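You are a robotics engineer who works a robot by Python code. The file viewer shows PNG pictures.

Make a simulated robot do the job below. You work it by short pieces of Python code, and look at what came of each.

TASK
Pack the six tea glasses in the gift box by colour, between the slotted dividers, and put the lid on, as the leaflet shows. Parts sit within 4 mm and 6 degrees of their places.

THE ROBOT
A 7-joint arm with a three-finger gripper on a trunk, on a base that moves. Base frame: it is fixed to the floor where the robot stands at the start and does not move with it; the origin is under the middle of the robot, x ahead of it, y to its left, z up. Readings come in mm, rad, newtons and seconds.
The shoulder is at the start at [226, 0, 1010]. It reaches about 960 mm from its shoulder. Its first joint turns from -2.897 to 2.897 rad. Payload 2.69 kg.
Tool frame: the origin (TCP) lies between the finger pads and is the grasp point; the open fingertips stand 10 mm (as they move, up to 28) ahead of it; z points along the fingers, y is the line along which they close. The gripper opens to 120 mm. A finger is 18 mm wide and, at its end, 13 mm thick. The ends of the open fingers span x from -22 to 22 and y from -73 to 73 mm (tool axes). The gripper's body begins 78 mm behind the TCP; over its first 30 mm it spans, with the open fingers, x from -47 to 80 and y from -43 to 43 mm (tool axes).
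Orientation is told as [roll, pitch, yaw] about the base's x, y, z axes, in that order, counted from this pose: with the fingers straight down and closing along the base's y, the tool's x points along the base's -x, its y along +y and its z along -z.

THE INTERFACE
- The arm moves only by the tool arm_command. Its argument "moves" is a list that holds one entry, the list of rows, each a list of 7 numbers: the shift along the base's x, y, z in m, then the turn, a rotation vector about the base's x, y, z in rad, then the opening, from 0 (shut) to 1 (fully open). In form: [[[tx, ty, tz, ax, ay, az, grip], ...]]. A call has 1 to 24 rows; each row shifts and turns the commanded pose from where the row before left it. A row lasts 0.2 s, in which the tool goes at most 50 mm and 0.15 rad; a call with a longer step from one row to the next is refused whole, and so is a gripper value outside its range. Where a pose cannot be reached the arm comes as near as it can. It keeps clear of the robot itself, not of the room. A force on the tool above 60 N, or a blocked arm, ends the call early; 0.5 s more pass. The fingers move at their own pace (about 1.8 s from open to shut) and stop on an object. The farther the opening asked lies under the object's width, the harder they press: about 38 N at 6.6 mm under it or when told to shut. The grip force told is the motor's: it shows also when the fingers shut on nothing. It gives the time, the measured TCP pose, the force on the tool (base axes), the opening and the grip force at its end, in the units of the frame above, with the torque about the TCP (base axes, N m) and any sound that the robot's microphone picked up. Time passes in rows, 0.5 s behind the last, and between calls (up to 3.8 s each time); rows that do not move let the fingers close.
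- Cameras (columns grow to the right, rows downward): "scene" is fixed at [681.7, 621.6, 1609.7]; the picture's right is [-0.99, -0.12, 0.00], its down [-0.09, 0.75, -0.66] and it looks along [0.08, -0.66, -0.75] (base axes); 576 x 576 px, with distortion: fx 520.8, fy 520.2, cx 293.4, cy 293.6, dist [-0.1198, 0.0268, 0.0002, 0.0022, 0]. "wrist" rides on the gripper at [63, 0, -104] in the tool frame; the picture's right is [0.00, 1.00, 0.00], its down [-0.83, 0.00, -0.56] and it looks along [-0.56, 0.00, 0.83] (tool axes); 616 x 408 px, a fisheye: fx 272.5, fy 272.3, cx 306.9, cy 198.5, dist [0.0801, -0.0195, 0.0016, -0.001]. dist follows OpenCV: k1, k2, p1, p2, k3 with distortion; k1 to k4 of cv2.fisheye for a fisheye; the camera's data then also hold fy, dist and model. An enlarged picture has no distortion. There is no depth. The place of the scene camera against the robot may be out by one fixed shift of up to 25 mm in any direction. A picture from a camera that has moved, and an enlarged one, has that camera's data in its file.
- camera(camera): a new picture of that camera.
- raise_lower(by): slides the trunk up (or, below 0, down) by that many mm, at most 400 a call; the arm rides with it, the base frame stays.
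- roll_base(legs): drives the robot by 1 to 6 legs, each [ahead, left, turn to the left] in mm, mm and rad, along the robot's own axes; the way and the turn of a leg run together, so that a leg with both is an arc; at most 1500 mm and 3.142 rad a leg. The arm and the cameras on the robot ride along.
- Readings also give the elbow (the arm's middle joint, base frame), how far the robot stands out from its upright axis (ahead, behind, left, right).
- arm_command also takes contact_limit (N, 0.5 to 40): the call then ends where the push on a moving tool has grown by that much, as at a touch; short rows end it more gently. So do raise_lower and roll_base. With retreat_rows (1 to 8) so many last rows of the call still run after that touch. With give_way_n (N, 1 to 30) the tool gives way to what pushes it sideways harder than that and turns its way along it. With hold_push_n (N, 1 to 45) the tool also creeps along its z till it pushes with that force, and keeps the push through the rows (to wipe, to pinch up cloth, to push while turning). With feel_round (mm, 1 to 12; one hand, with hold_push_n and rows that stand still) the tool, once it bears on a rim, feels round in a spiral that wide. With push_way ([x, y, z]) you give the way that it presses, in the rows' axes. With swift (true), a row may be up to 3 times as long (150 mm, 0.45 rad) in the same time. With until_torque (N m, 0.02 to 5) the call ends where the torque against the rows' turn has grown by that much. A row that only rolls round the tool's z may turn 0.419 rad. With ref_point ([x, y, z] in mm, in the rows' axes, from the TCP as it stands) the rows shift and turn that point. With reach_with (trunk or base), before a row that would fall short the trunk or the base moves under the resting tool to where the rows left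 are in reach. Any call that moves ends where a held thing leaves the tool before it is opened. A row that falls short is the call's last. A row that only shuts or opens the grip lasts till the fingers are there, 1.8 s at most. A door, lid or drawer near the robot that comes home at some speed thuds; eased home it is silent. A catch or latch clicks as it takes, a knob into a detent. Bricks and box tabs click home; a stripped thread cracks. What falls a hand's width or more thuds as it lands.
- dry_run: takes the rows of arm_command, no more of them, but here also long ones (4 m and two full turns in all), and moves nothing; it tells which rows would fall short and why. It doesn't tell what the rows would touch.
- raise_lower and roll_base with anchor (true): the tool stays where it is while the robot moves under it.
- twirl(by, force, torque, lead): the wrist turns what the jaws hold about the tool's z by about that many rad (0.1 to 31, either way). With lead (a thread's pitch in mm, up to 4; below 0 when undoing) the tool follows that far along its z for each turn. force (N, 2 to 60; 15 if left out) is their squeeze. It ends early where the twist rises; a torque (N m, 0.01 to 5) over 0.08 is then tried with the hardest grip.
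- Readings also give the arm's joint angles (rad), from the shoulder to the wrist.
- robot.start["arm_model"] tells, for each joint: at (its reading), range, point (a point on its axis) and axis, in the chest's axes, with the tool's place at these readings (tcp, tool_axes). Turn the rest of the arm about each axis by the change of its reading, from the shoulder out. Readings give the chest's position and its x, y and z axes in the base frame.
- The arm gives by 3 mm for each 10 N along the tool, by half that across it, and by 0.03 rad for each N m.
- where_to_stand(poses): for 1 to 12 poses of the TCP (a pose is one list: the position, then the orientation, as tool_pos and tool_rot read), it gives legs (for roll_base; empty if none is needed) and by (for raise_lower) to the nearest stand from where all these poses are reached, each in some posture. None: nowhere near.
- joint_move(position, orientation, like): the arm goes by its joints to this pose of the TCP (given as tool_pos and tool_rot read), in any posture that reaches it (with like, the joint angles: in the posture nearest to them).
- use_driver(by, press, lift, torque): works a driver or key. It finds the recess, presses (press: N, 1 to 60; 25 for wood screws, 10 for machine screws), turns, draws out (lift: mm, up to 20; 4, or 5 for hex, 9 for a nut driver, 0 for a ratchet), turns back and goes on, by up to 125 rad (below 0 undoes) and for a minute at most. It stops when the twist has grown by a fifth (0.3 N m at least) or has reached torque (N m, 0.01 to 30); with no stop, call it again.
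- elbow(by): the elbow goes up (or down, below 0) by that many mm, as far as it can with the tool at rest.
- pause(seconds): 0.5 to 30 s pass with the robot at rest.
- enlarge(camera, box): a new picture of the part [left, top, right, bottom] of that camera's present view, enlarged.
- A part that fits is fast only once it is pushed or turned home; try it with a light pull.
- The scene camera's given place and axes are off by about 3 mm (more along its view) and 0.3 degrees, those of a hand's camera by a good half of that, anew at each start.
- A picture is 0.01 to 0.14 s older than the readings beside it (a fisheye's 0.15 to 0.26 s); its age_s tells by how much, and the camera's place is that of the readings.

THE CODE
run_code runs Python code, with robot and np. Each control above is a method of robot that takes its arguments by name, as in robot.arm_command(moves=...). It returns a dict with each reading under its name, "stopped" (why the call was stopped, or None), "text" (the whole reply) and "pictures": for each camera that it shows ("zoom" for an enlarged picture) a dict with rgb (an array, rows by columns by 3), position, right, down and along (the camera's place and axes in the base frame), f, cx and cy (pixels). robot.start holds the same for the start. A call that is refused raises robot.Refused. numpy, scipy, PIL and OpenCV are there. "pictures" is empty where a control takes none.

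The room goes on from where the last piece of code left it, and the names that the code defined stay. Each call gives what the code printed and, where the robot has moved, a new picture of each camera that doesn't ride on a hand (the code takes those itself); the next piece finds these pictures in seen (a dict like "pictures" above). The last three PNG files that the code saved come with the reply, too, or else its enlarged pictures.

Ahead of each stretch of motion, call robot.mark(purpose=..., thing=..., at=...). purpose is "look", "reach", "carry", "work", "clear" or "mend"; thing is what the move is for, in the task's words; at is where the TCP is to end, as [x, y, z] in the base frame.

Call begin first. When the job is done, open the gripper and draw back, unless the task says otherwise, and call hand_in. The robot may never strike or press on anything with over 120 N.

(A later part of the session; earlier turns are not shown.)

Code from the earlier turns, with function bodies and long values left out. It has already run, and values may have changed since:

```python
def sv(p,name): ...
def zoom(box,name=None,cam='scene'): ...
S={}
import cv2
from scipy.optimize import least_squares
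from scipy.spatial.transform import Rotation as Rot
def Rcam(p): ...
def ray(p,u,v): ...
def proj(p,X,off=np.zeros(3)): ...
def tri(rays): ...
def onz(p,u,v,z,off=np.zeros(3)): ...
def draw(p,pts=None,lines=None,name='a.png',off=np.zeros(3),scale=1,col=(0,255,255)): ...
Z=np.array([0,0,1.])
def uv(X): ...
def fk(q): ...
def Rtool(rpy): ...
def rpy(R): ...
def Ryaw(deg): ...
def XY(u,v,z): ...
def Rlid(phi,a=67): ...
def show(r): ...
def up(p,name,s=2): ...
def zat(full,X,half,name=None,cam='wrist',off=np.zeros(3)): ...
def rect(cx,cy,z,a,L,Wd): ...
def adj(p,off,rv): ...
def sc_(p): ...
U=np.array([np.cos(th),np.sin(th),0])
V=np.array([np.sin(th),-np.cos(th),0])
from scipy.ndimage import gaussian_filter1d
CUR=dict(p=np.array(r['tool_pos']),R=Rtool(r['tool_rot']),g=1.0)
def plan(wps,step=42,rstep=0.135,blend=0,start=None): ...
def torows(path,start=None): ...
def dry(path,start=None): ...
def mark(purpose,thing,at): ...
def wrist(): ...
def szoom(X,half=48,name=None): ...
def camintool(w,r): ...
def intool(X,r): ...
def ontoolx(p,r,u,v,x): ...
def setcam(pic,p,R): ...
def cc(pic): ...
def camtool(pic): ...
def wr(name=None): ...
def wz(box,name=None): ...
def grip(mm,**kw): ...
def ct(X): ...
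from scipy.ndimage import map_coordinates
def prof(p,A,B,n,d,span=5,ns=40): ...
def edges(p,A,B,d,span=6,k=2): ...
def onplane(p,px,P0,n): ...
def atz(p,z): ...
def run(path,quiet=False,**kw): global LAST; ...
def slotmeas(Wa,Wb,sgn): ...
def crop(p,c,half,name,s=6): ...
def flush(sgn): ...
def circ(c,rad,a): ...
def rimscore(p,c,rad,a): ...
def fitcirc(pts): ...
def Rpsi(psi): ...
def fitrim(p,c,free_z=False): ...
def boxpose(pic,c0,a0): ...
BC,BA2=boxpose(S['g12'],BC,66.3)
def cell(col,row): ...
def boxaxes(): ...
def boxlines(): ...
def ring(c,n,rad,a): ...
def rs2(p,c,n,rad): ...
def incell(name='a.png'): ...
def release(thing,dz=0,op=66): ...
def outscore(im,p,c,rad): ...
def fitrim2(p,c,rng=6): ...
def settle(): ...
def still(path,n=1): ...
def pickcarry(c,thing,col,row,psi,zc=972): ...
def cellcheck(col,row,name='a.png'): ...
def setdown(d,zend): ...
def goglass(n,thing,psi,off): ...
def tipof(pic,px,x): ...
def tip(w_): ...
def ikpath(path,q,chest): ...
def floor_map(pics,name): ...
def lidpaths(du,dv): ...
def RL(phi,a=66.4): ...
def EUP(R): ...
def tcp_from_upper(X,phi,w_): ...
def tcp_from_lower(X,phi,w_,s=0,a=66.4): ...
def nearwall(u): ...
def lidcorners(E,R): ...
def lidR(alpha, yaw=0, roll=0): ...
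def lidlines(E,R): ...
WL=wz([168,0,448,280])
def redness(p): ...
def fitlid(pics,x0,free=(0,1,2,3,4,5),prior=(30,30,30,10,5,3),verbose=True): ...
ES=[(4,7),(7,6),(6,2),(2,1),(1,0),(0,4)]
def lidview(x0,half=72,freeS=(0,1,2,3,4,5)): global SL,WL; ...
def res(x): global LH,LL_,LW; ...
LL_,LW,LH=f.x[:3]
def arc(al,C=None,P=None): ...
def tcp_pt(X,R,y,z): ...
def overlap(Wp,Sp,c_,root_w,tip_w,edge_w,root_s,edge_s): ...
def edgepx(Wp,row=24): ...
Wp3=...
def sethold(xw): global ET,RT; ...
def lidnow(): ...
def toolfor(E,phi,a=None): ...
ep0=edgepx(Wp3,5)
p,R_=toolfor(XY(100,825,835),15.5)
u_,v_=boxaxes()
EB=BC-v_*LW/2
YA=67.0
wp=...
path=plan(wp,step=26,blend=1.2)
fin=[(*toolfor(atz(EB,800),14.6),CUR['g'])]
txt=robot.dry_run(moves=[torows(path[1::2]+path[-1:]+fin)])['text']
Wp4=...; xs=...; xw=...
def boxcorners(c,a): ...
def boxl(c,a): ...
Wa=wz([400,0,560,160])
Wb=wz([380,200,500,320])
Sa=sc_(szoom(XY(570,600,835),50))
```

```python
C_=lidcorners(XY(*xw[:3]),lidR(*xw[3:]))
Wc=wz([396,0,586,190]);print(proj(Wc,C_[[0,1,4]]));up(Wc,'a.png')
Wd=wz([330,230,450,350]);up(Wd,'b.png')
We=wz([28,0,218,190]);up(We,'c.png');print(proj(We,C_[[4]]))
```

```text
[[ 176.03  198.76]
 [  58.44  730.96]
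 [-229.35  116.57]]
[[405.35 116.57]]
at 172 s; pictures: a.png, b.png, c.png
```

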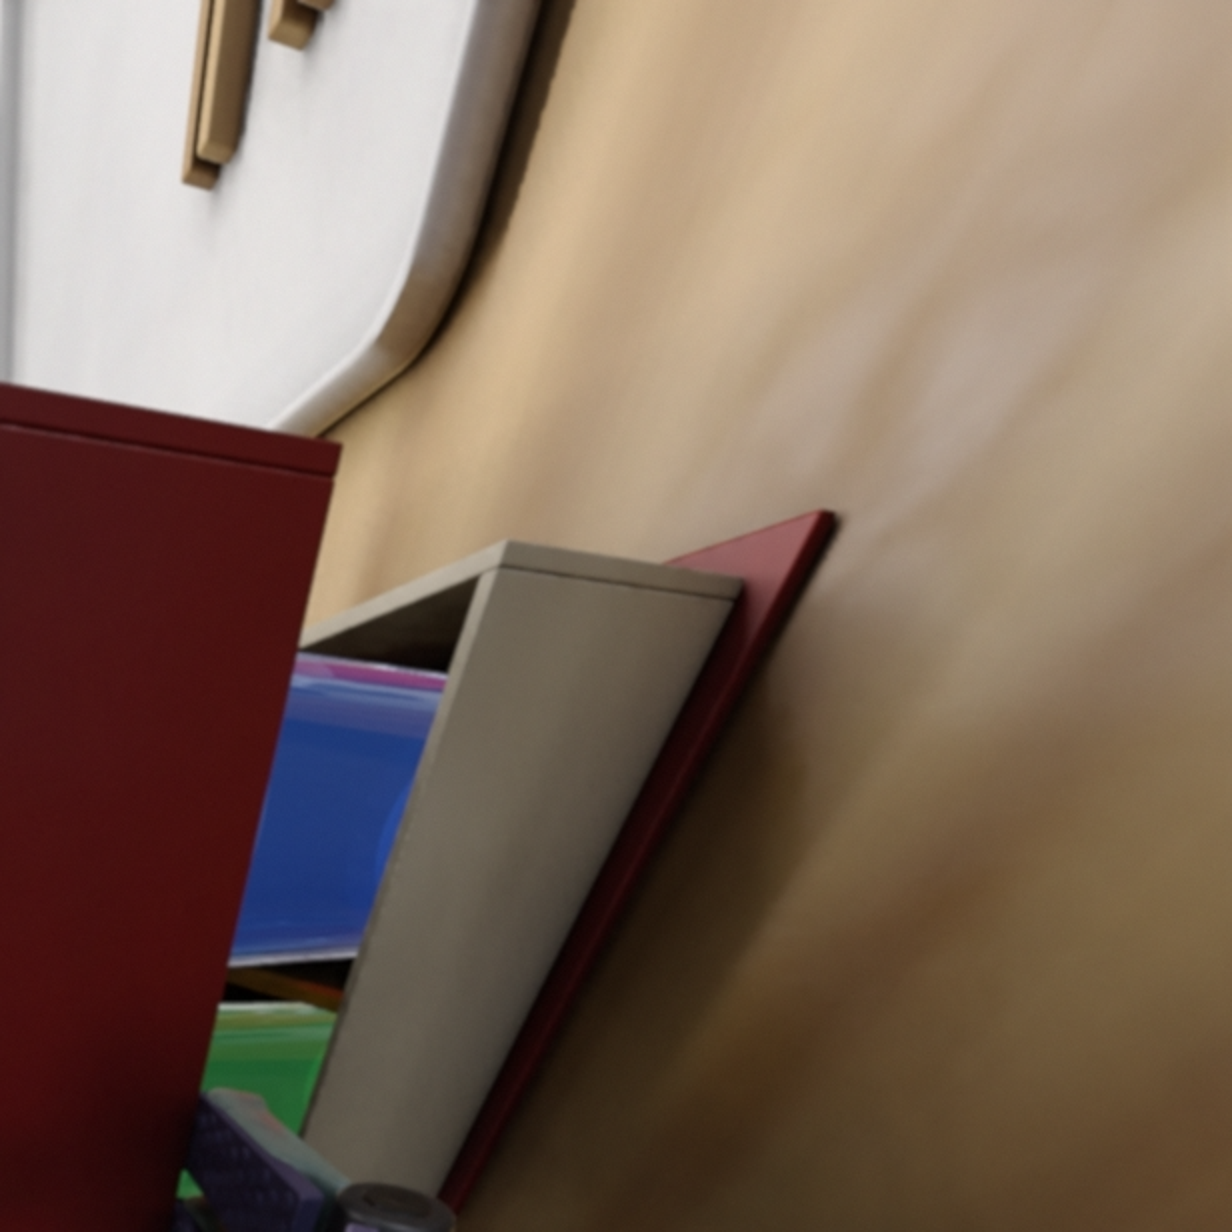

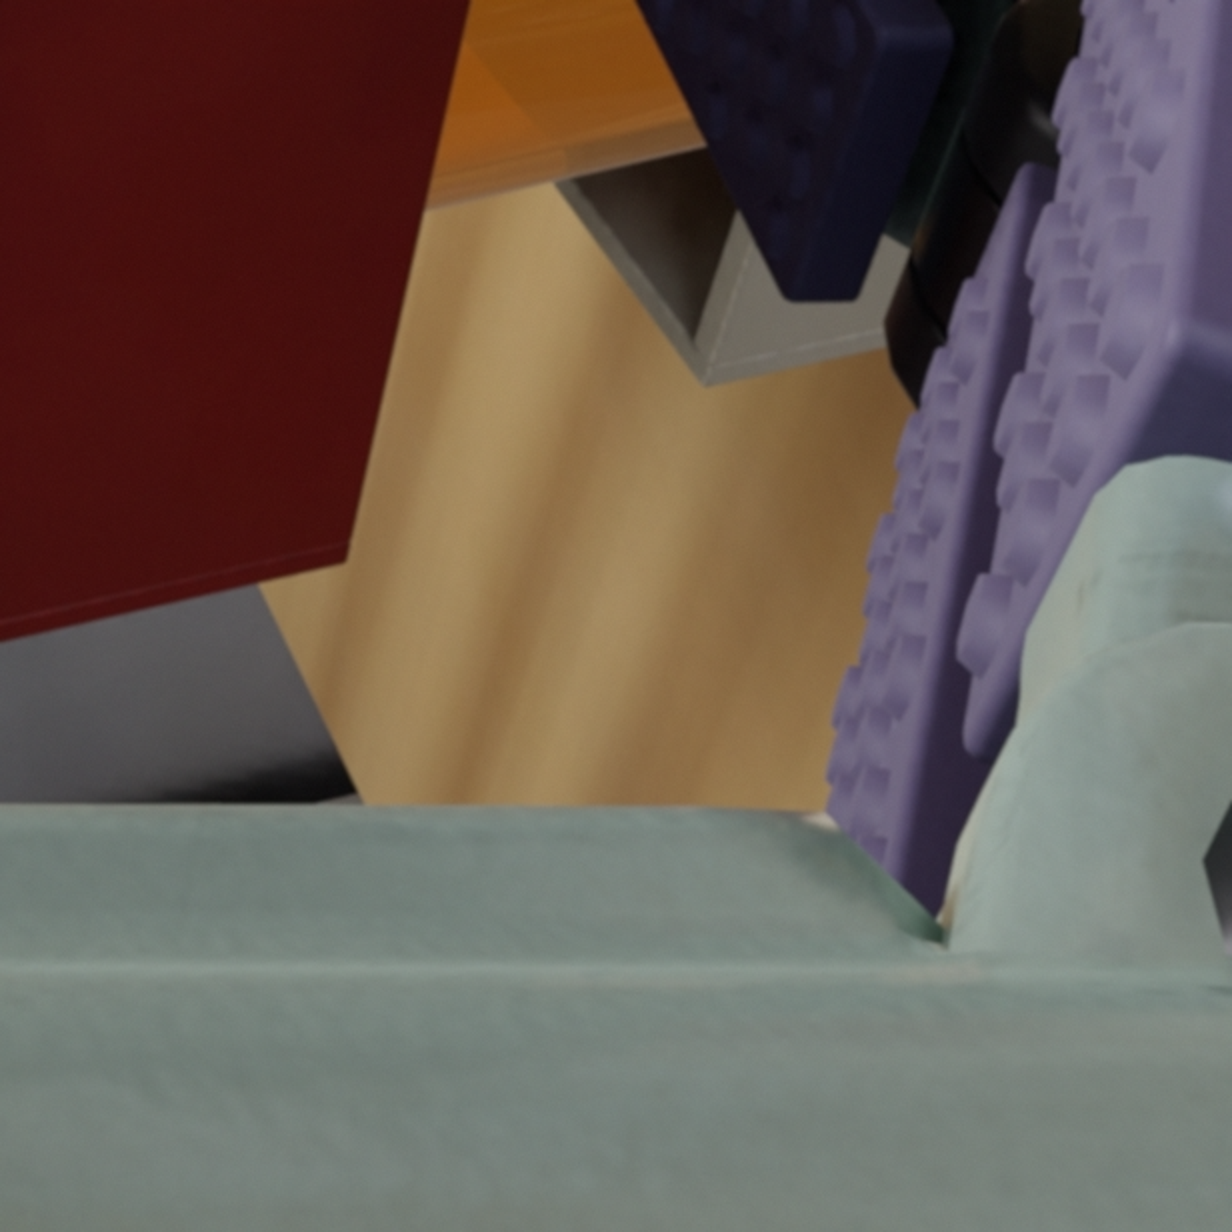

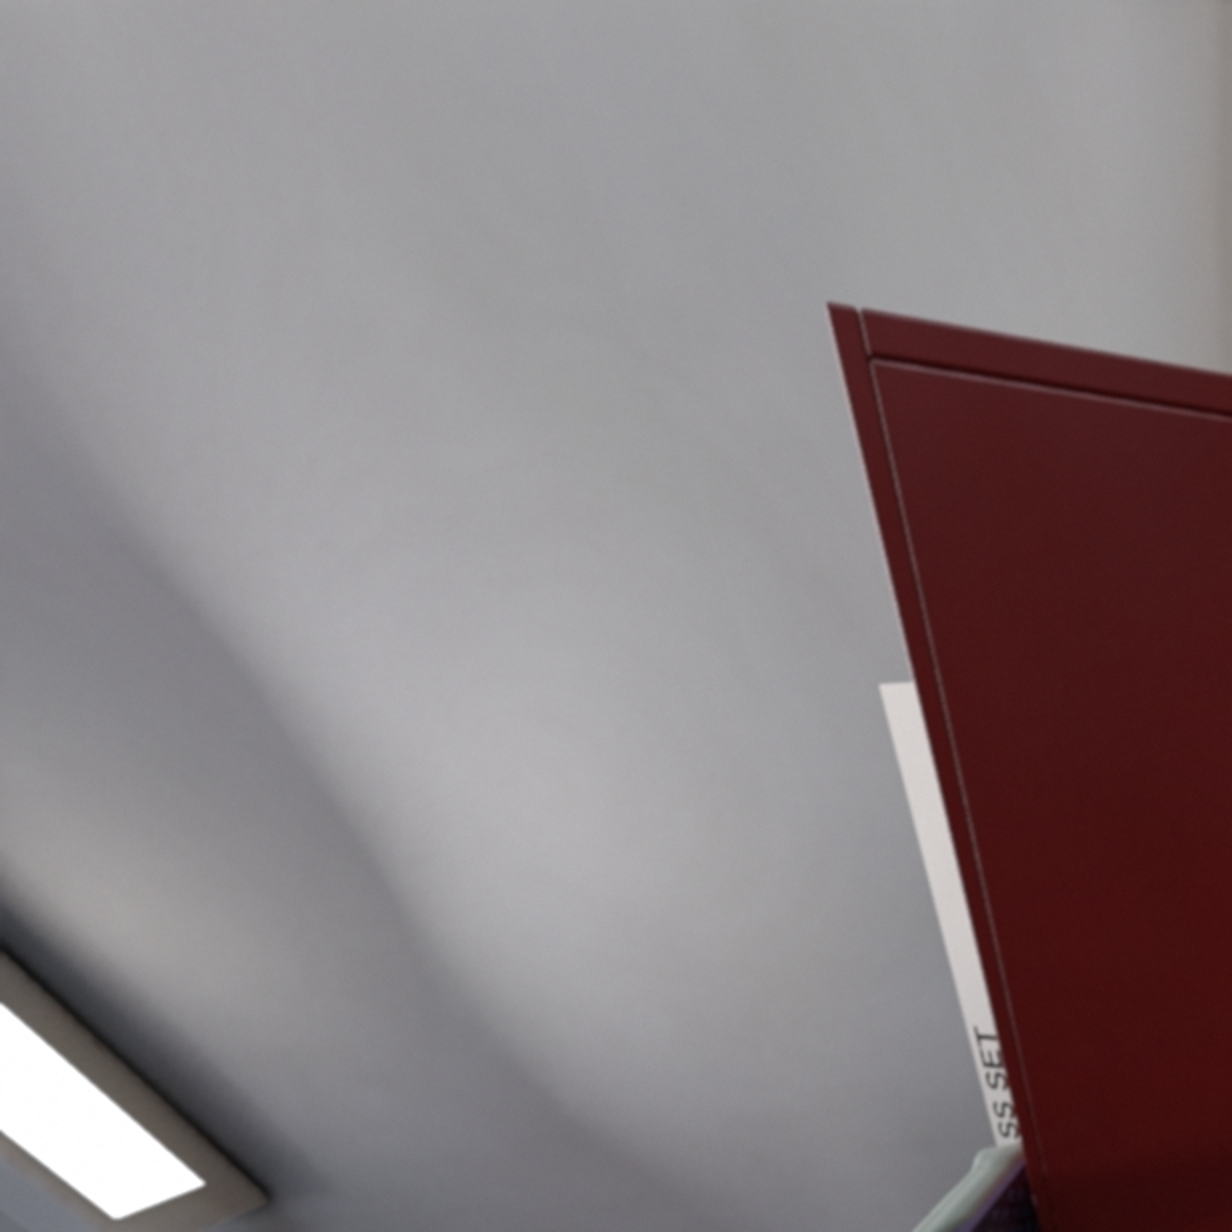

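```python
h2=lambda p:(p[0]/2-.25,p[1]/2-.25)
OW=[(Wc,'L',0,h2((343,444))),(Wc,'B',1,h2((508,540))),(Wc,'B',5,h2((746,581))),(Wc,'B',9,h2((822,509))),(Wa,'B',1,h2((564,72))),(Wa,'B',5,h2((977,141))),(Wa,'B',9,h2((1116,18))),
 (Wd,'L',1,h2((346,563))),(Wd,'B',2,h2((707,387))),(Wb,'B',2,h2((249,631))),(We,'L',4,h2((826,301))),(WL,'L',5,h2((434,1090)))]
OS=[(SL,'L',i,h2(p)) for i,p in {4:(951,311),5:(567,922),6:(81,662),7:(513,121),0:(931,492),1:(577,1079),2:(129,833)}.items()]
OS+=[(Sa,k,i,h2(p)) for k,i,p in[('L',1,(925,710)),('L',2,(51,229)),('L',5,(908,404)),('B',3,(112,316)),('B',2,(913,759)),('B',7,(156,477)),('B',6,(919,908)),('B',11,(104,493)),('B',10,(934,963))]]
OS+=[(sc_(S['last']),'B',i,p) for i,p in enumerate([(279,68),(511,176),(307,513),(53,376)])]
def model(x):
    global LL_,LW,LH
    LL_,LW,LH=x[6:9];L=lidcorners(XY(*x[:3]),lidR(*x[3:6]));c=XY(*x[9:12]);a=np.radians(66.4+x[12]);l,w_,hh,fl=x[13:17]
    return dict(L=L,B=np.r_[rect(c[0],c[1],c[2],a,l,w_),rect(c[0],c[1],c[2]-hh,a,l,w_),rect(c[0],c[1],c[2]-hh,a,l+2*fl,w_+2*fl)])
def res(x):
    M=model(x);o=[]
    for p,k,i,q in OW: o+=list(proj(adj(p,x[17:20],np.radians(x[20:23])),M[k][i])[0]-q)
    for p,k,i,q in OS: o+=list((proj(adj(p,x[23:26],np.radians(x[26:29])),M[k][i])[0]-q)*1.5)
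    return np.r_[o,x[17:20]/2,x[20:23]/.3,x[23:26]/4,x[26:29]/.3]
x0=np.r_[xs,213.9,145.25,89.85,uv(BC),.6,205.8,137.8,53,5.5,np.zeros(12)]
f=least_squares(res,x0);X_=f.x;sd_=np.sqrt(np.diag(np.linalg.inv(f.jac.T@f.jac)));print(X_,f.fun,sep='\n')
def gaps(x):
    M=model(x);a=np.radians(66.4+x[12]);u=np.array([np.cos(a),np.sin(a),0]);v=np.array([u[1],-u[0],0]);B=M['B'];L=M['L']
    return np.array([[(L[i]-B[j])@u,(L[i]-B[j])@v,(L[i]-B[j])[2]] for i,j in((0,1),(1,2),(2,3),(3,0))])
print(gaps(X_),gaps(X_).mean(0))
cov=np.linalg.inv(f.jac.T@f.jac);print(np.std([gaps(np.random.multivariate_normal(X_,cov)) for _ in range(200)],0));model(X_);
```

```text
[469.33 540.24 872.09   0.41   0.48  -0.39 213.1  144.89  91.37 468.46 615.06 834.67   0.66 203.61 137.24  54.02   6.1   -0.33   1.3   -0.78  -0.32
  -0.02   0.09   1.33  -5.21   3.11   0.31   0.05   0.02]
[ 0.31 -0.24  0.74 -0.57  0.59 -0.93  1.14  0.06 -0.65 -0.83  0.76 -0.11 -1.31  0.15  1.44  2.53 -1.27 -1.74 -1.85 -0.43  1.35  0.86 -0.22  1.29
  1.04 -2.03  0.11  0.25  0.08  0.75 -0.3  -1.98 -0.63 -0.74 -1.    0.05  0.59 -0.5  -0.85 -0.49  0.98 -1.47 -0.59 -0.77  3.49 -0.62  1.16 -0.04
  1.35  0.08  0.51  0.06 -0.94 -1.52  0.41  0.8  -3.35  0.74 -2.28  1.85 -1.58  6.71 -1.69  0.24 -0.17  0.65 -0.39 -1.06 -0.06  0.3   0.33 -1.3
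  0.78  1.02  0.17  0.07]
[[-3.   -6.52 38.14]
 [ 6.48 -5.85 36.7 ]
 [ 6.01  1.8  35.66]
 [-3.47  1.13 37.1 ]] [ 1.5  -2.36 36.9 ]
[[0.22 0.25 0.32]
 [0.18 0.18 0.29]
 [0.2  0.32 0.44]
 [0.22 0.31 0.46]]
at 172 s; pictures: none, as the robot has not moved
```

```python
def edgeobs(p,pa,M,el,span):
    im=cv2.GaussianBlur(p['rgb'].astype('f'),(0,0),0.7);H_,W_=im.shape[:2];obs=[]
    for k,i,j in el:
        ts=np.linspace(.02,.98,60);X=M[k][i]+(M[k][j]-M[k][i])*ts[:,None];Q=proj(pa,X);ok=(Q[:,0]>8)&(Q[:,0]<W_-8)&(Q[:,1]>8)&(Q[:,1]<H_-8)
        if ok.sum()<3: continue
        d=Q[ok][-1]-Q[ok][0];d/=np.linalg.norm(d);n=np.array([-d[1],d[0]]);o=np.arange(-span,span+.01,.25);rows=[]
        for t_,q in zip(ts[ok],Q[ok]):
            col=np.mean([np.stack([map_coordinates(im[...,c],[(q+a*d+o[:,None]*n)[:,1],(q+a*d+o[:,None]*n)[:,0]],order=1) for c in range(3)],1) for a in(-1.5,0,1.5)],0)
            g=gaussian_filter1d(np.linalg.norm(np.gradient(col,axis=0),axis=1),2);m=np.argmax(g)
            if 1<m<len(o)-2 and g[m]>1.5: rows.append((t_,q+o[m]*n))
        if len(rows)>=3: obs.append((k,i,j,np.array([r_[0] for r_ in rows]),np.array([r_[1] for r_ in rows]),n))
    return obs
def jointfit(pics,x0,fixed=(),verbose=True):
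    x=x0.copy();fr=[i for i in range(len(x)) if i not in fixed]
    A=lambda p,kind,x:adj(p,x[17:20],np.radians(x[20:23])) if kind=='w' else adj(p,x[23:26],np.radians(x[26:29]))
    for span in(7,4,3):
        M=model(x);O=[(p,kind,edgeobs(p,A(p,kind,x),M,el,span)) for p,kind,el in pics]
        def res(y,rep=False):
            xx=x.copy();xx[fr]=y;M=model(xx);out=[]
            for pi,(p,kind,ob) in enumerate(O):
                pa=A(p,kind,xx)
                for k,i,j,ts,Q,n in ob:
                    e=(proj(pa,M[k][i]+(M[k][j]-M[k][i])*ts[:,None])-Q)@n;out.append(e)
                    if rep and abs(np.median(e))>.5: print(pi,k,i,j,len(ts),round(float(np.median(e)),2),end=' | ')
            return np.r_[np.concatenate(out),xx[17:20]/2,xx[20:23]/.3,xx[23:26]/6,xx[26:29]/.3]
        f=least_squares(res,x[fr],loss='cauchy',f_scale=span/5,max_nfev=40);x[fr]=f.x
    if verbose: res(f.x,True);print();print(x);print(gaps(x),gaps(x).mean(0))
    model(x);return x
LWE=[('L',0,1),('L',4,5),('L',1,5),('L',0,4)];BWE=[('B',1,5),('B',2,6),('B',5,6),('B',1,0),('B',2,3),('B',9,8)]
LSE=[('L',i,j) for i,j in ES];BSE=[('B',7,6),('B',6,5),('B',3,7),('B',1,5)]
BFULL=[(sc_(S['g12']),'s',[('B',0,1),('B',0,3),('B',2,3),('B',7,6),('B',6,5),('B',3,7),('B',1,5)])]
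XJ=jointfit([(p,'w',LWE+BWE) for p in(Wa,Wc,Wd,We,WL)]+[(SL,'s',LSE+[('L',5,6)]),(Sa,'s',LSE+BSE)]+BFULL,X_)
```

```text
0 B 1 0 20 -0.55 | 1 B 1 0 17 -0.52 | 2 B 2 6 22 -0.57 | 6 B 6 5 19 0.67 | 7 B 1 5 56 0.95 | 
[468.19 540.23 873.79   0.48   0.39  -0.18 211.51 144.45  90.62 467.52 614.15 837.55   0.61 201.46 137.06  53.37   6.02  -0.21   0.14  -0.05  -0.12
  -0.13   0.14   3.89  -9.19   0.48   0.29   0.24  -0.05]
[[-3.57 -5.79 36.58]
 [ 6.48 -4.97 35.91]
 [ 5.92  2.41 34.71]
 [-4.13  1.59 35.38]] [ 1.18 -1.69 35.64]
at 172 s; pictures: none, as the robot has not moved
```

```python
LL_,LW,LH=212.0,144.6,90.6
sethold(XJ[:6]);E0=XY(*XJ[:3]);YA=67.15
d=-U*1.2+V*1.4
wp=[(*toolfor(E0+d-Z*6,14.4),None),(*toolfor(E0+d-Z*30.5,14.4),None)]
r=run(still(plan(wp,step=5),2),contact_limit=3)
def lidpics():
    global Wa,Wc,Wd,We,WL,SL,Sa
    wr();Wa=wz([400,0,560,160]);Wc=wz([396,0,586,190]);Wd=wz([330,230,450,350]);We=wz([28,0,218,190]);WL=wz([138,0,478,340])
    SL=sc_(szoom(atz(BC,870),96));Sa=sc_(szoom(XY(570,600,835),50))
    up(Wc,'a.png');up(Wd,'b.png');up(Sa,'c.png')
lidpics()
```

```text
{'stopped': None, 'time': 174.6, 'tool_pos': [680.3, 215.8, 893.0], 'tool_rot': [-1.318, -0.003, 1.17], 'ft_force': [-0.1, -0.3, -1.1], 'torque': [0.02, 0.12, -0.02], 'grip_width': 94.4, 'finger_force': 21.9, 'joint angles': [0.675, 1.662, -1.789, 2.047, 0.276, -1.698, 0.283], 'elbow': [365.8, -33.3, 1038.3]}
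uv [470.11 537.01 893.  ] err [0.53 0.15 0.52] [ 0.09  0.17 -0.11] F [-0.31  0.03 -1.1 ]
cam-tool err [1.31 0.73 1.15] [0.1  0.33 0.05]
at 175 s; pictures: scene, a.png, b.png, c.png
```

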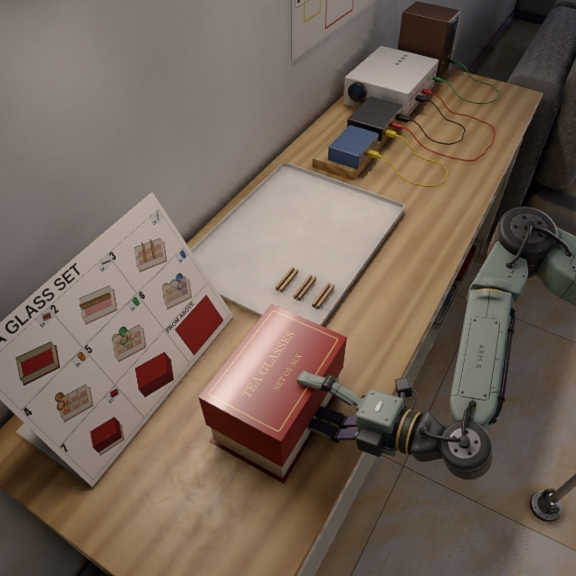

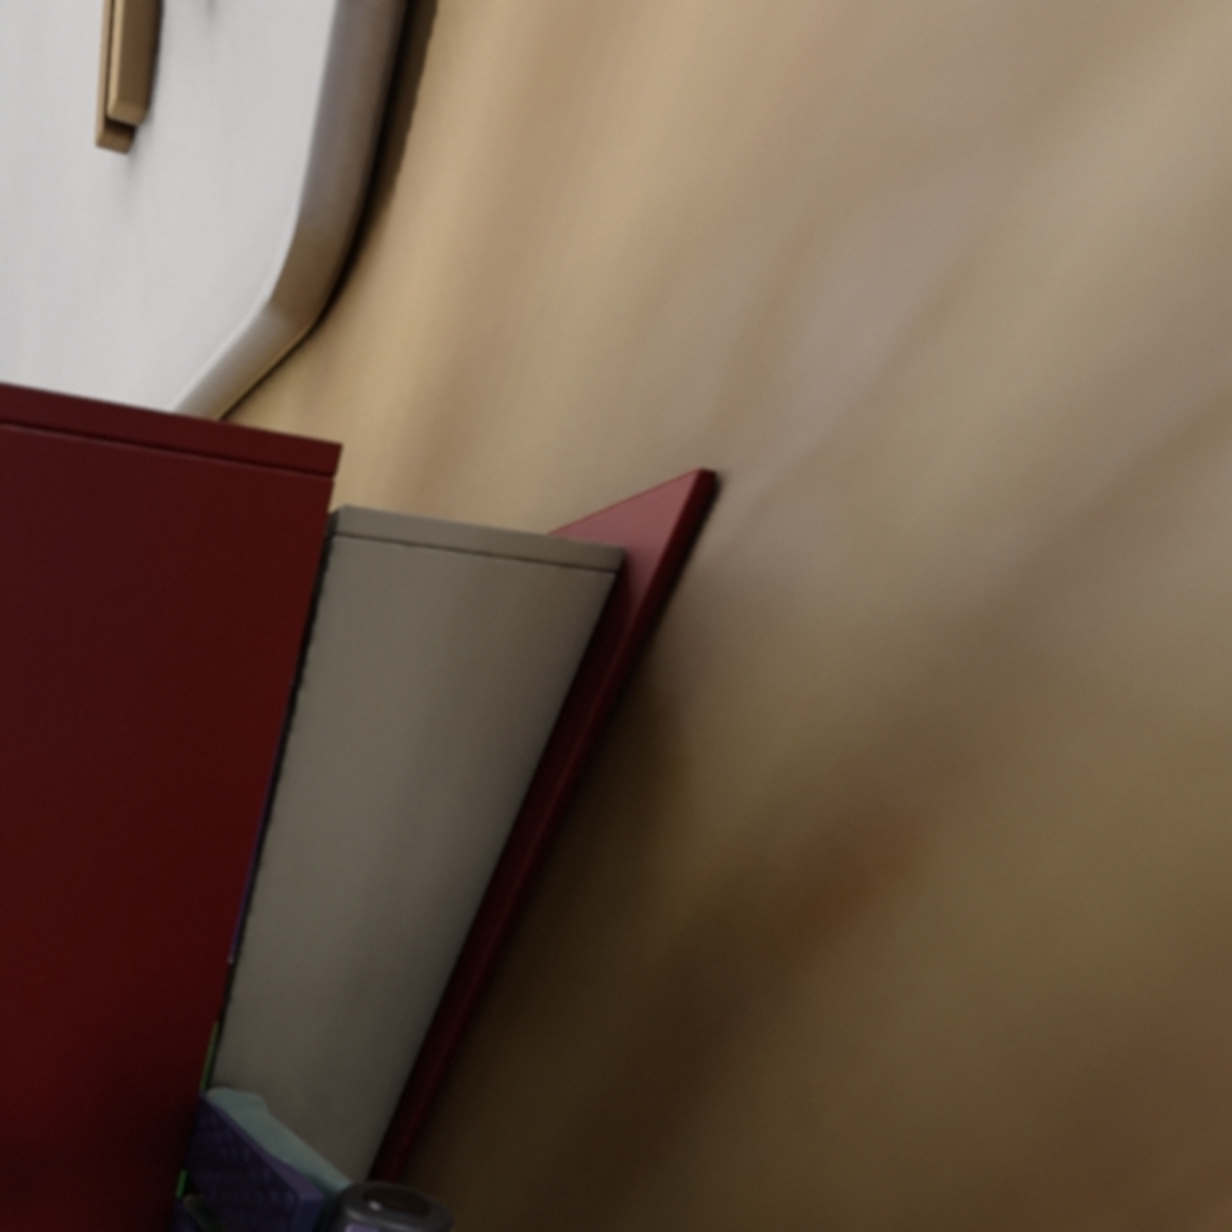

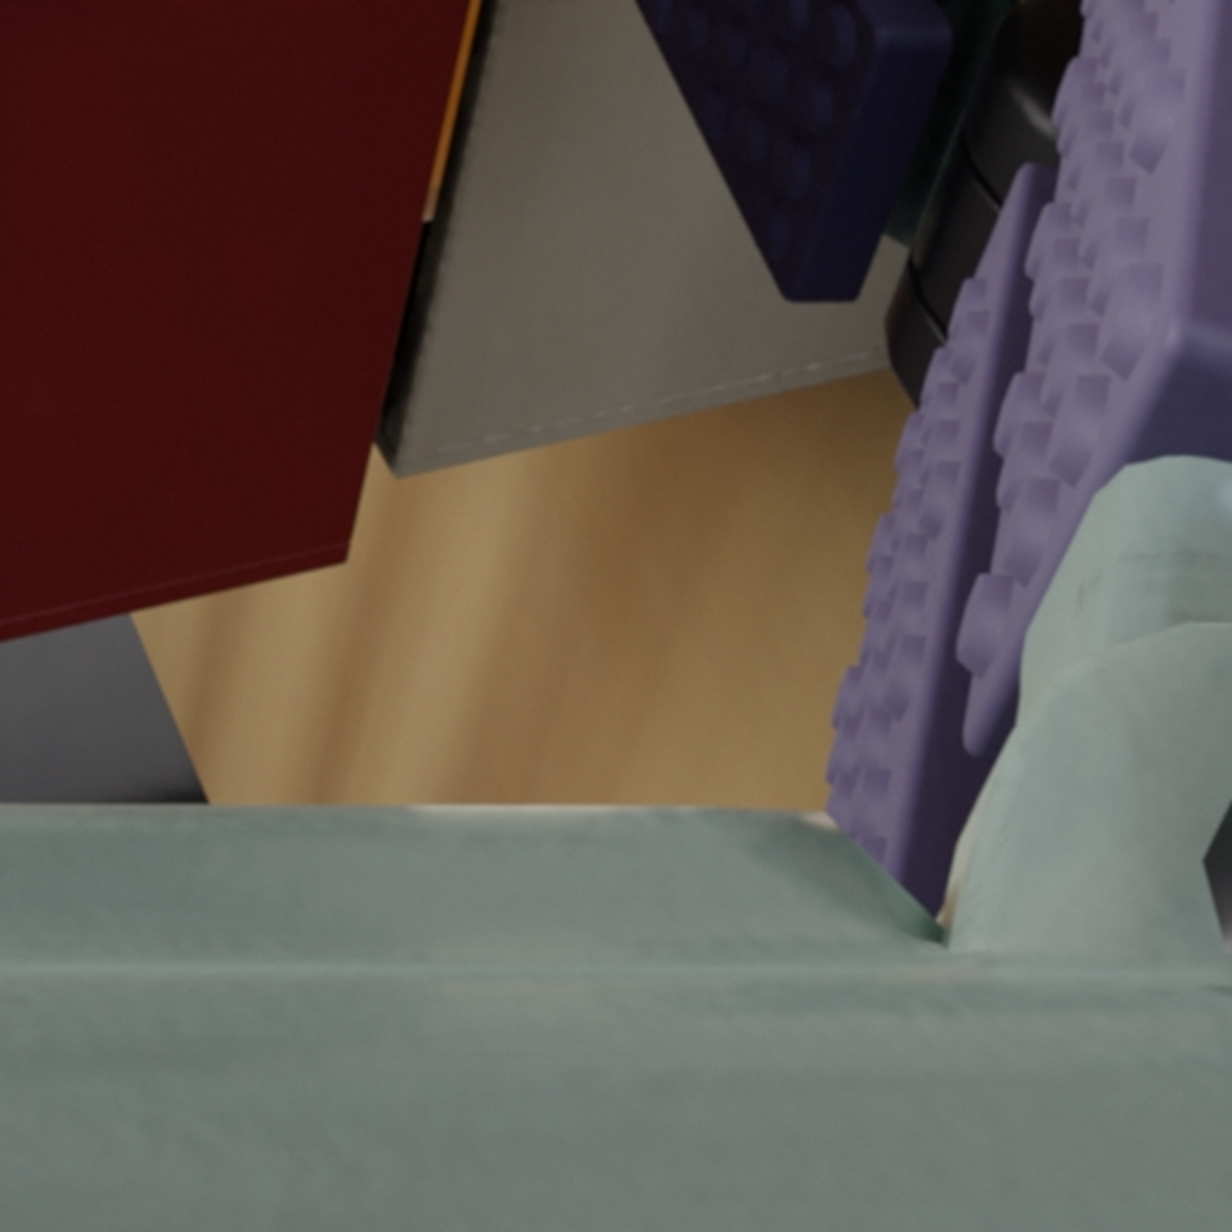

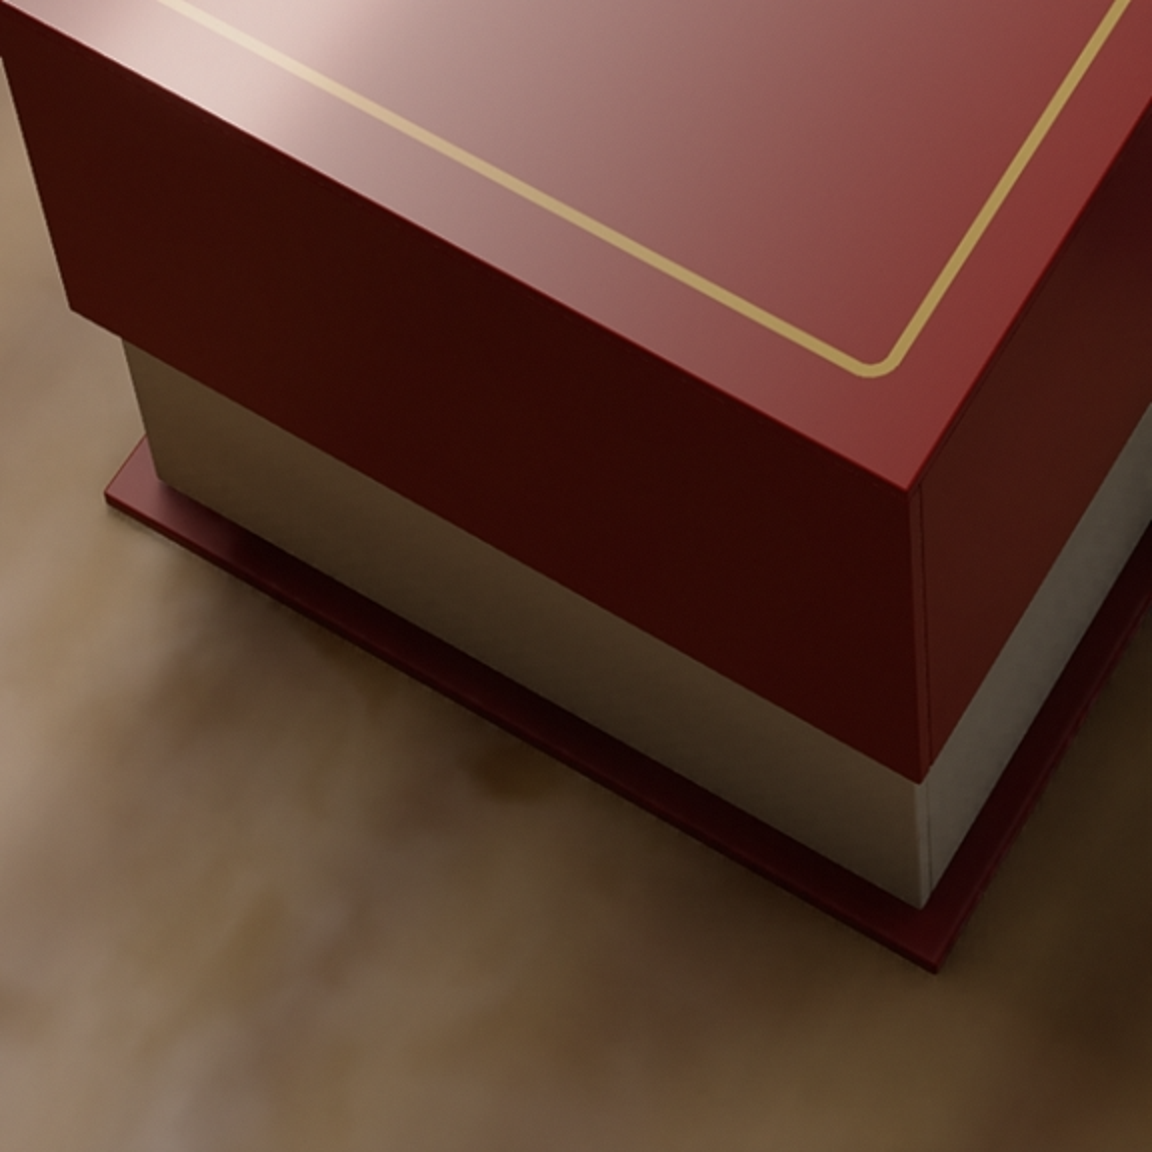

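```python
OW2=[(Wc,'L',0,h2((343,444))),(Wc,'B',1,h2((348,505))),(Wc,'B',5,h2((627,549))),(Wc,'B',9,h2((702,468))),(Wd,'L',1,h2((346,562))),(Wd,'B',2,h2((398,477))),(We,'L',4,h2((826,301))),(WL,'L',5,h2((434,1090)))]
OS2=[(Sa,k,i,h2(p)) for k,i,p in[('L',1,(921,784)),('L',2,(70,308)),('L',5,(907,489)),('B',7,(158,478)),('B',6,(921,909)),('B',11,(104,494)),('B',10,(935,964))]]
OS1=[o for o in OS if not(o[1]=='B' and o[2]==2 and o[3]==(307,513))]
xs2=fitlid([(adj(SL,X_[23:26],np.radians(X_[26:29])),ES)],lidnow())
Cs=lidcorners(XY(*xs2[:3]),lidR(*xs2[3:]));OS2+=[(SL,'L',i,proj(adj(SL,X_[23:26],np.radians(X_[26:29])),Cs[i])[0]) for i in(0,4,7)]
def second(y): x=y[:29].copy();x[:6]=y[29:35];x[17:23]=y[35:41];return x
def res(y,wd):
    o=[]
    for x,ow,os_ in((y[:29],OW,OS1),(second(y),OW2,OS2)):
        M=model(x)
        for p,k,i,q in ow: o+=list(proj(adj(p,x[17:20],np.radians(x[20:23])),M[k][i])[0]-q)
        for p,k,i,q in os_: o+=list((proj(adj(p,x[23:26],np.radians(x[26:29])),M[k][i])[0]-q)*1.3)
        o+=list(x[17:20]/1.5)+list(x[20:23]/.3)
    return np.r_[o,x[23:26]/6,x[26:29]/.3,((x[6]-x[13])-(x[7]-x[14]))*wd]
for wd in(0,10):
    f=least_squares(res,np.r_[X_,lidnow(),np.zeros(6)],args=(wd,),loss='soft_l1');x2=second(f.x);print(x2[:17],f.cost);print(gaps(x2),gaps(x2).mean(0))
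M=model(x2)['L'];pa=adj(Wc,x2[17:20],np.radians(x2[20:23]));nrm=lidR(*x2[3:6])[:,1]
print('lid wall',uv(onplane(pa,h2((335,476)),M[0],nrm)-onplane(pa,h2((343,444)),M[0],nrm)),'box wall',uv(onplane(pa,h2((340,535)),M[0]+nrm*4,nrm)-onplane(pa,h2((348,505)),M[0]+nrm*4,nrm)))
```

```text
lid [469.95 541.28 845.02   0.42   0.51   0.17] 118 med 0.11
[467.12 542.7  842.41   0.19   0.47   0.2  212.13 144.73  91.04 467.4  614.9  836.56   0.57 203.34 136.72  53.64   6.09] 37.47258517382329
[[-3.96 -4.03  5.48]
 [ 4.83 -3.65  6.22]
 [ 4.57  4.36  5.74]
 [-4.22  3.98  4.99]] [0.31 0.16 5.61]
[466.98 542.52 842.32   0.3    0.46   0.15 211.92 144.98  91.04 467.24 614.81 836.38   0.6  203.46 136.55  53.69   6.11] 38.61483657991809
[[-3.74 -4.26  5.67]
 [ 4.72 -3.76  6.21]
 [ 4.38  4.67  5.46]
 [-4.07  4.17  4.92]] [0.32 0.2  5.57]
lid wall [ 2.65 -0.02  0.15] box wall [ 2.79 -0.02  0.18]
at 175 s; pictures: none, as the robot has not moved
```

```python
LL_,LW,LH=212.0,144.9,91.0
p0=CUR['p'].copy();d=-U*.3-V*.6
r=run(still(plan([(p0+d-Z*2.5,None,None),(p0+d-Z*13,None,None)],step=2),2),contact_limit=2.8)
lidpics()
```

```text
{'stopped': "stopped in row 6: the force on the tool changed by as much as was asked; the commanded pose now lies on the row's line, as far along as the tool got", 'time': 176.3, 'tool_pos': [679.5, 215.0, 885.5], 'tool_rot': [-1.32, 0.0, 1.173], 'ft_force': [0.9, -0.5, -0.9], 'torque': [0.05, 0.05, -0.01], 'grip_width': 94.4, 'finger_force': 22.2, 'joint angles': [0.674, 1.653, -1.803, 2.047, 0.26, -1.7, 0.288], 'elbow': [367.1, -31.8, 1033.2]}
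CUR [469.27 536.25 886.5 ]
cam-tool err [-0.83  0.57 -0.9 ] [-0.08  0.01  0.01]
at 176 s; pictures: scene, a.png, b.png, c.png
```

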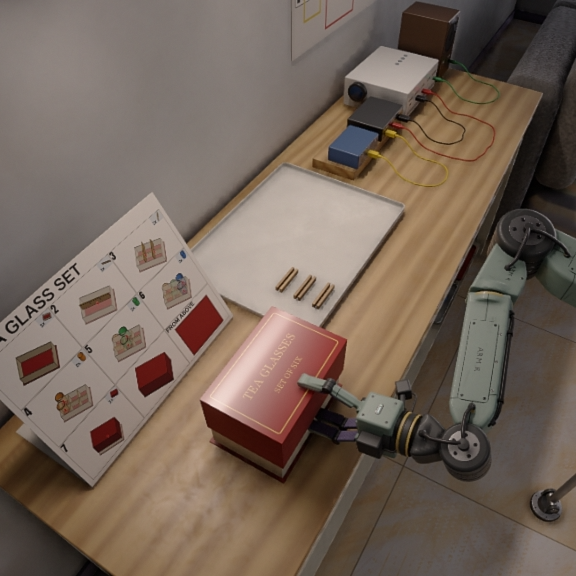

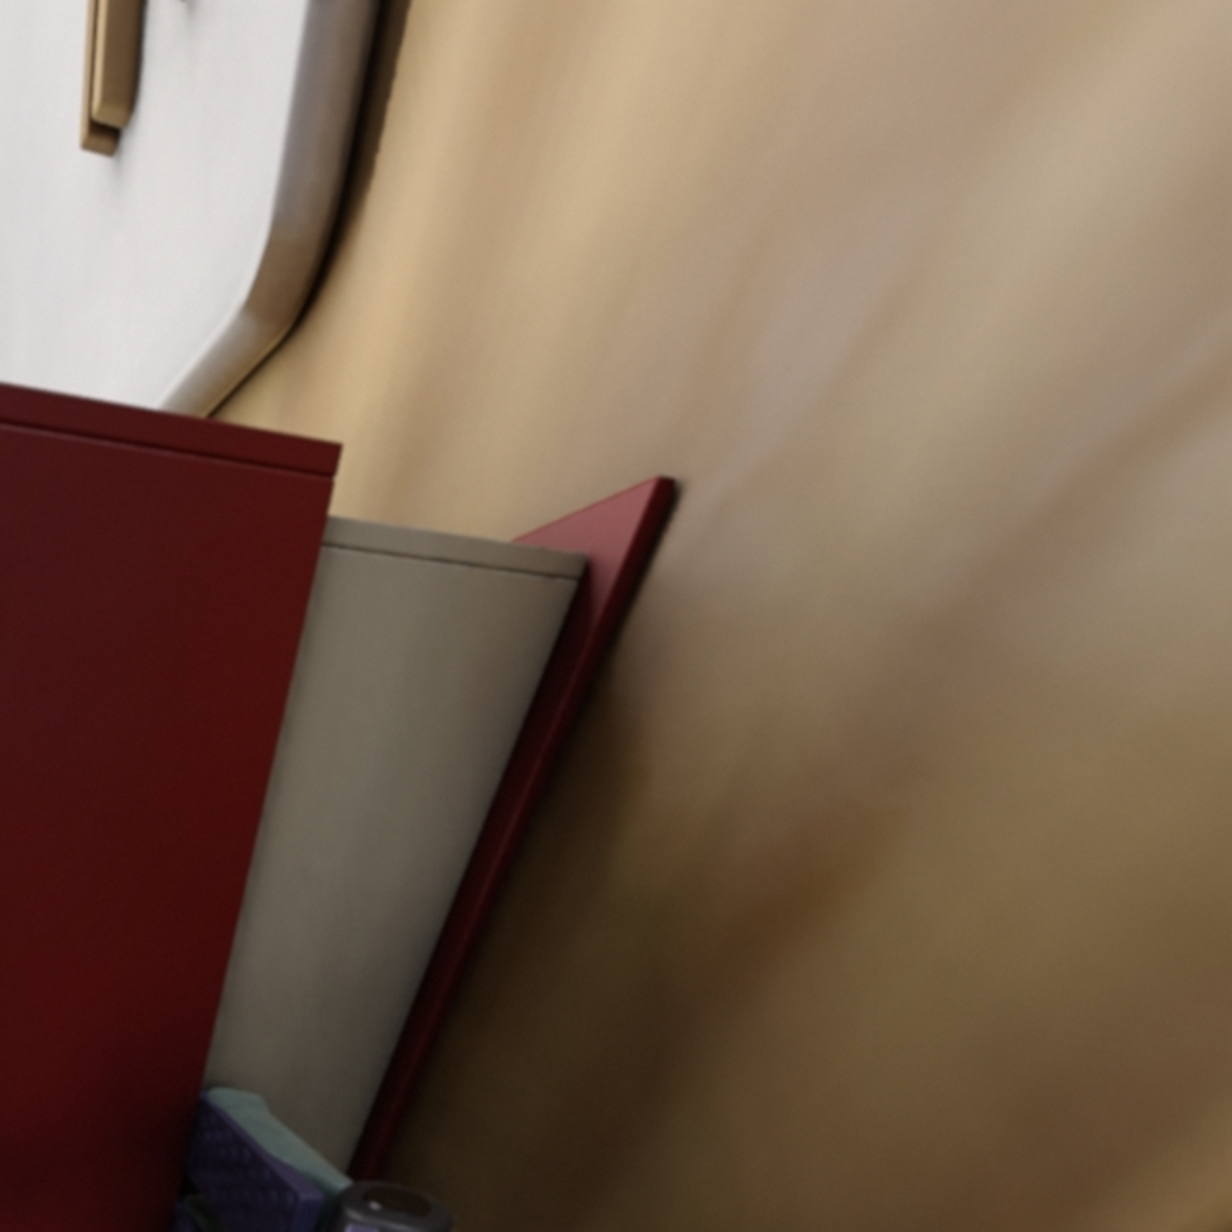

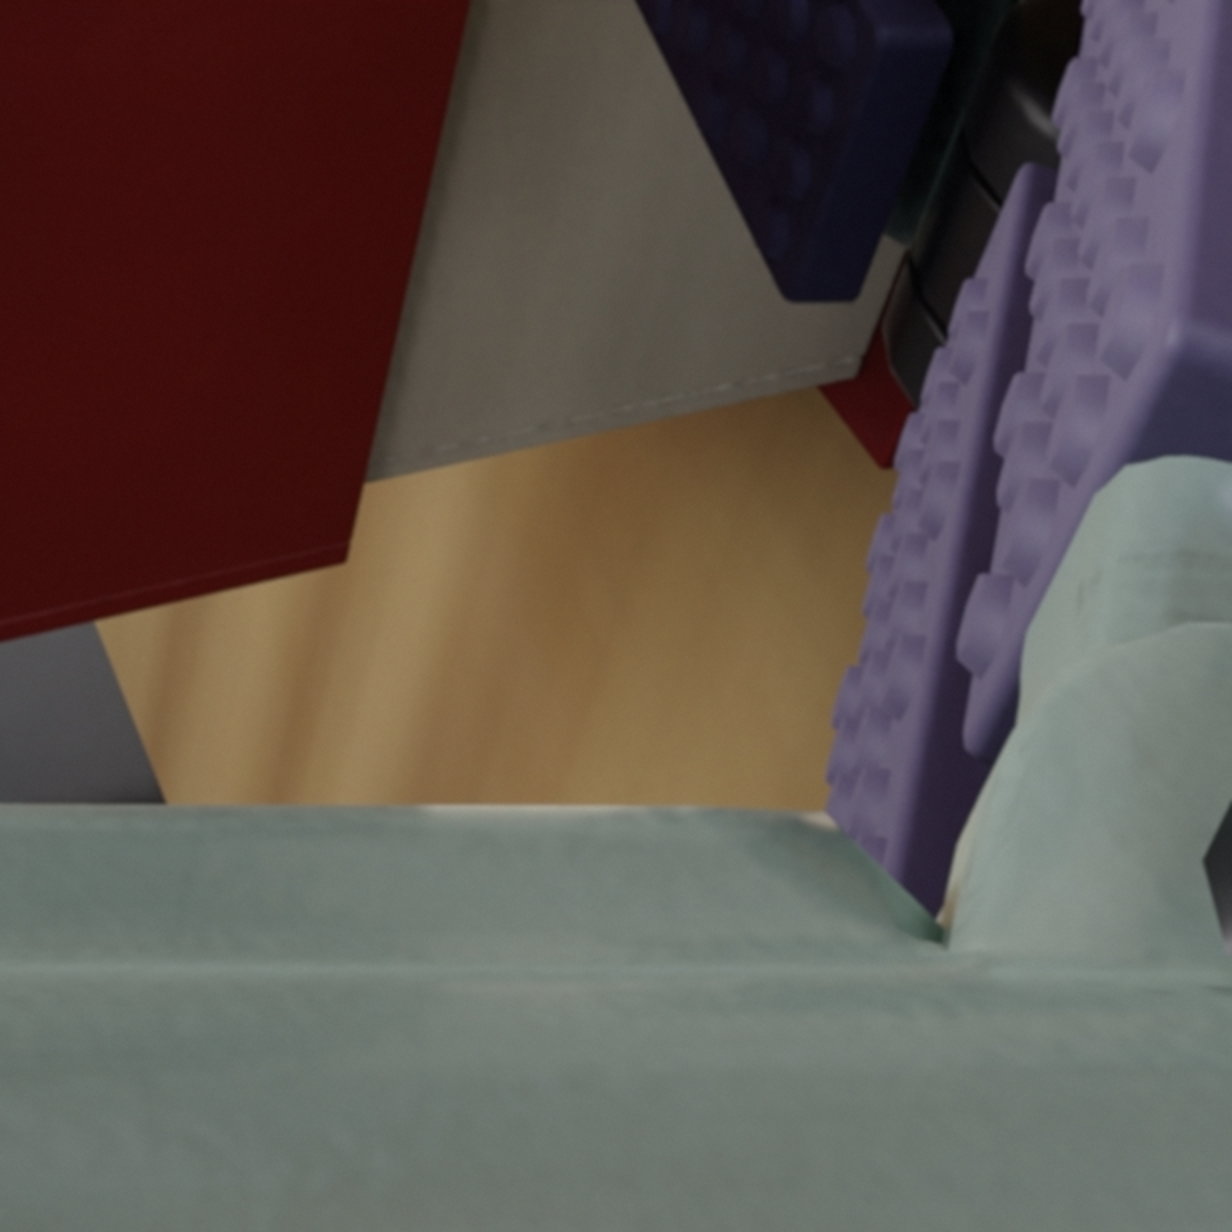

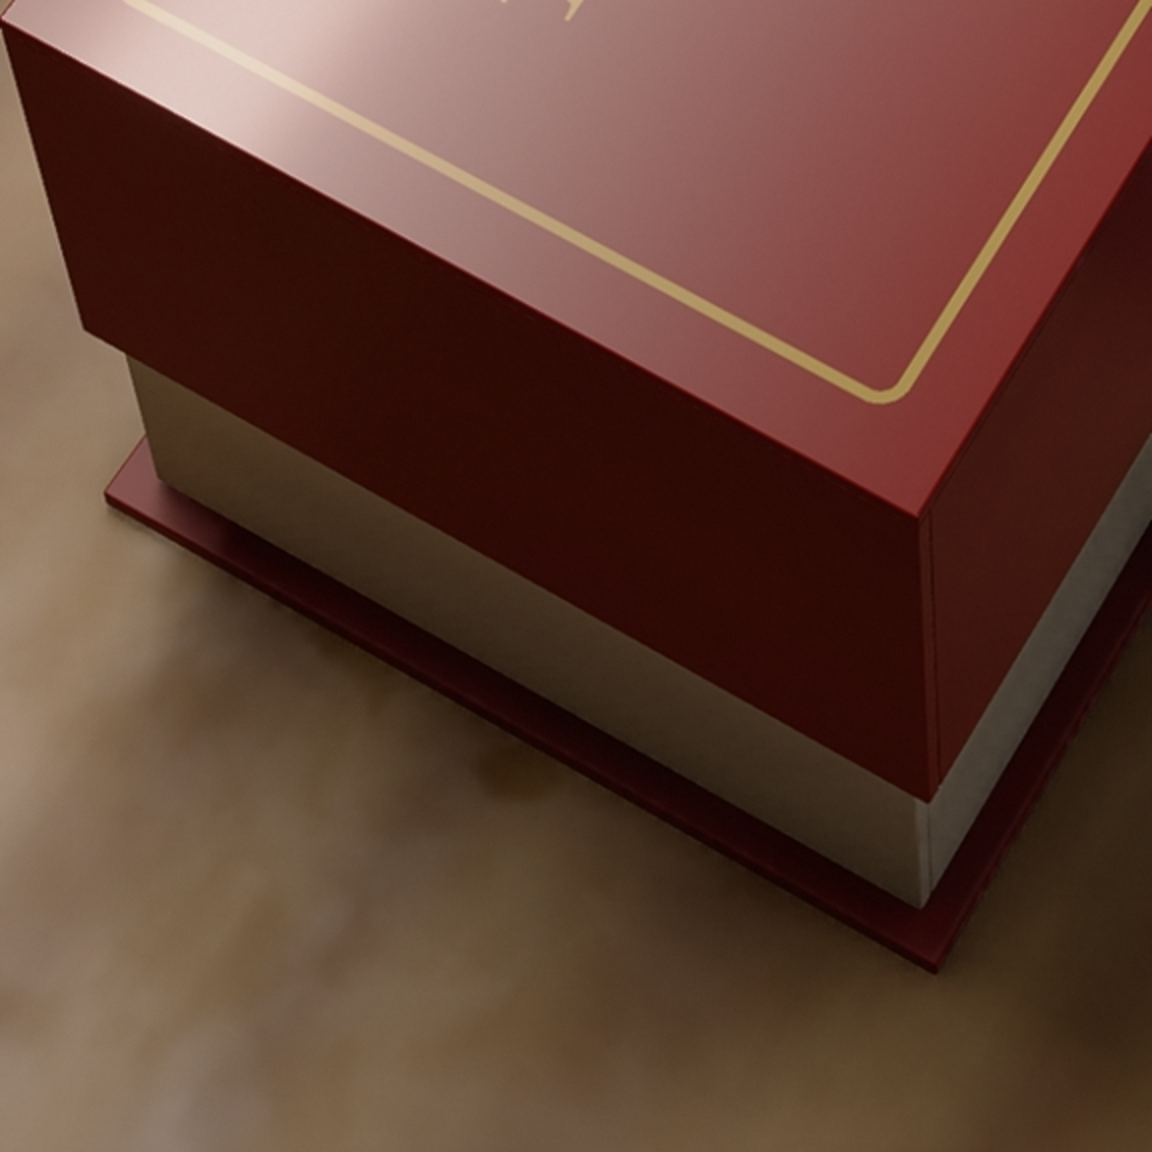

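```python
XB=x2.copy()
def autofit(x0):
    x=XB.copy();x[:6]=x0;x[17:23]=0
    fixed=tuple(range(6,17))+tuple(range(23,29))
    WE=LWE+[('B',1,5),('B',2,6),('B',5,6)]
    return jointfit([(p,'w',WE) for p in(Wa,Wc,Wd,We,WL)]+[(SL,'s',LSE+[('L',5,6)]),(Sa,'s',LSE+[('L',5,6)])],x,fixed)
r=settle();print(uv(r['torque']));lidpics()
def cornerfit(ow,os_,x0):
    def full(y): x=XB.copy();x[:6]=y[:6];x[17:23]=y[6:];return x
    def res(y):
        x=full(y);M=model(x);o=[]
        for p,k,i,q in ow: o+=list(proj(adj(p,x[17:20],np.radians(x[20:23])),M[k][i])[0]-h2(q))
        for p,k,i,q in os_: o+=list((proj(adj(p,x[23:26],np.radians(x[26:29])),M[k][i])[0]-h2(q))*1.3)
        return np.r_[o,x[17:20]/2,x[20:23]/.3]
    f=least_squares(res,np.r_[x0,np.zeros(6)]);x=full(f.x);print(x[:6],f.cost);print(gaps(x),gaps(x).mean(0));return x
x3=cornerfit([(Wc,'L',0,(343,444)),(Wc,'B',5,(589,556)),(Wc,'B',9,(662,476)),(Wd,'L',1,(346,562)),(Wd,'B',6,(858,378)),(Wd,'B',10,(882,468)),(We,'L',4,(826,301)),(WL,'L',5,(434,1090))],
 [(Sa,'L',1,(932,802)),(Sa,'L',2,(84,329)),(Sa,'L',5,(918,516)),(Sa,'L',6,(1,22))],lidnow())
def autofit(x):
    WE=LWE+[('B',1,5),('B',2,6),('B',5,6)]
    return jointfit([(p,'w',WE) for p in(Wa,Wc,Wd,We,WL)]+[(SL,'s',LSE+[('L',5,6)]),(Sa,'s',LSE+[('L',5,6)])],x,tuple(range(6,17))+tuple(range(23,29)))
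x4=autofit(x3)
```

```text
err [-0.22  0.34 -0.9 ] F [ 0.81 -0.14 -0.4 ] 94.4 22.1
[ 0.11 -0.03 -0.02]
cam-tool err [-0.85  0.61 -0.83] [-0.13  0.01  0.  ]
[465.94 541.85 835.25   0.12   0.63  -0.07] 9.224449930749598
[[-4.76 -4.63 -1.  ]
 [ 3.69 -4.76 -1.26]
 [ 3.78  3.67 -1.56]
 [-4.68  3.8  -1.3 ]] [-0.49 -0.48 -1.28]
2 B 5 6 4 -0.8 | 5 L 4 7 60 -1.03 | 
[466.46 541.8  835.33   0.01   0.41   0.05 211.92 144.98  91.04 467.24 614.81 836.38   0.6  203.46 136.55  53.69   6.11  -0.35   0.02  -2.44  -0.05
  -0.44  -0.06   0.84  -8.08   2.36   0.34   0.01  -0.01]
[[-4.25 -5.08 -1.15]
 [ 4.21 -4.39 -0.95]
 [ 3.74  4.04 -0.98]
 [-4.72  3.35 -1.17]] [-0.25 -0.52 -1.06]
at 177 s; pictures: scene, a.png, b.png, c.png
```

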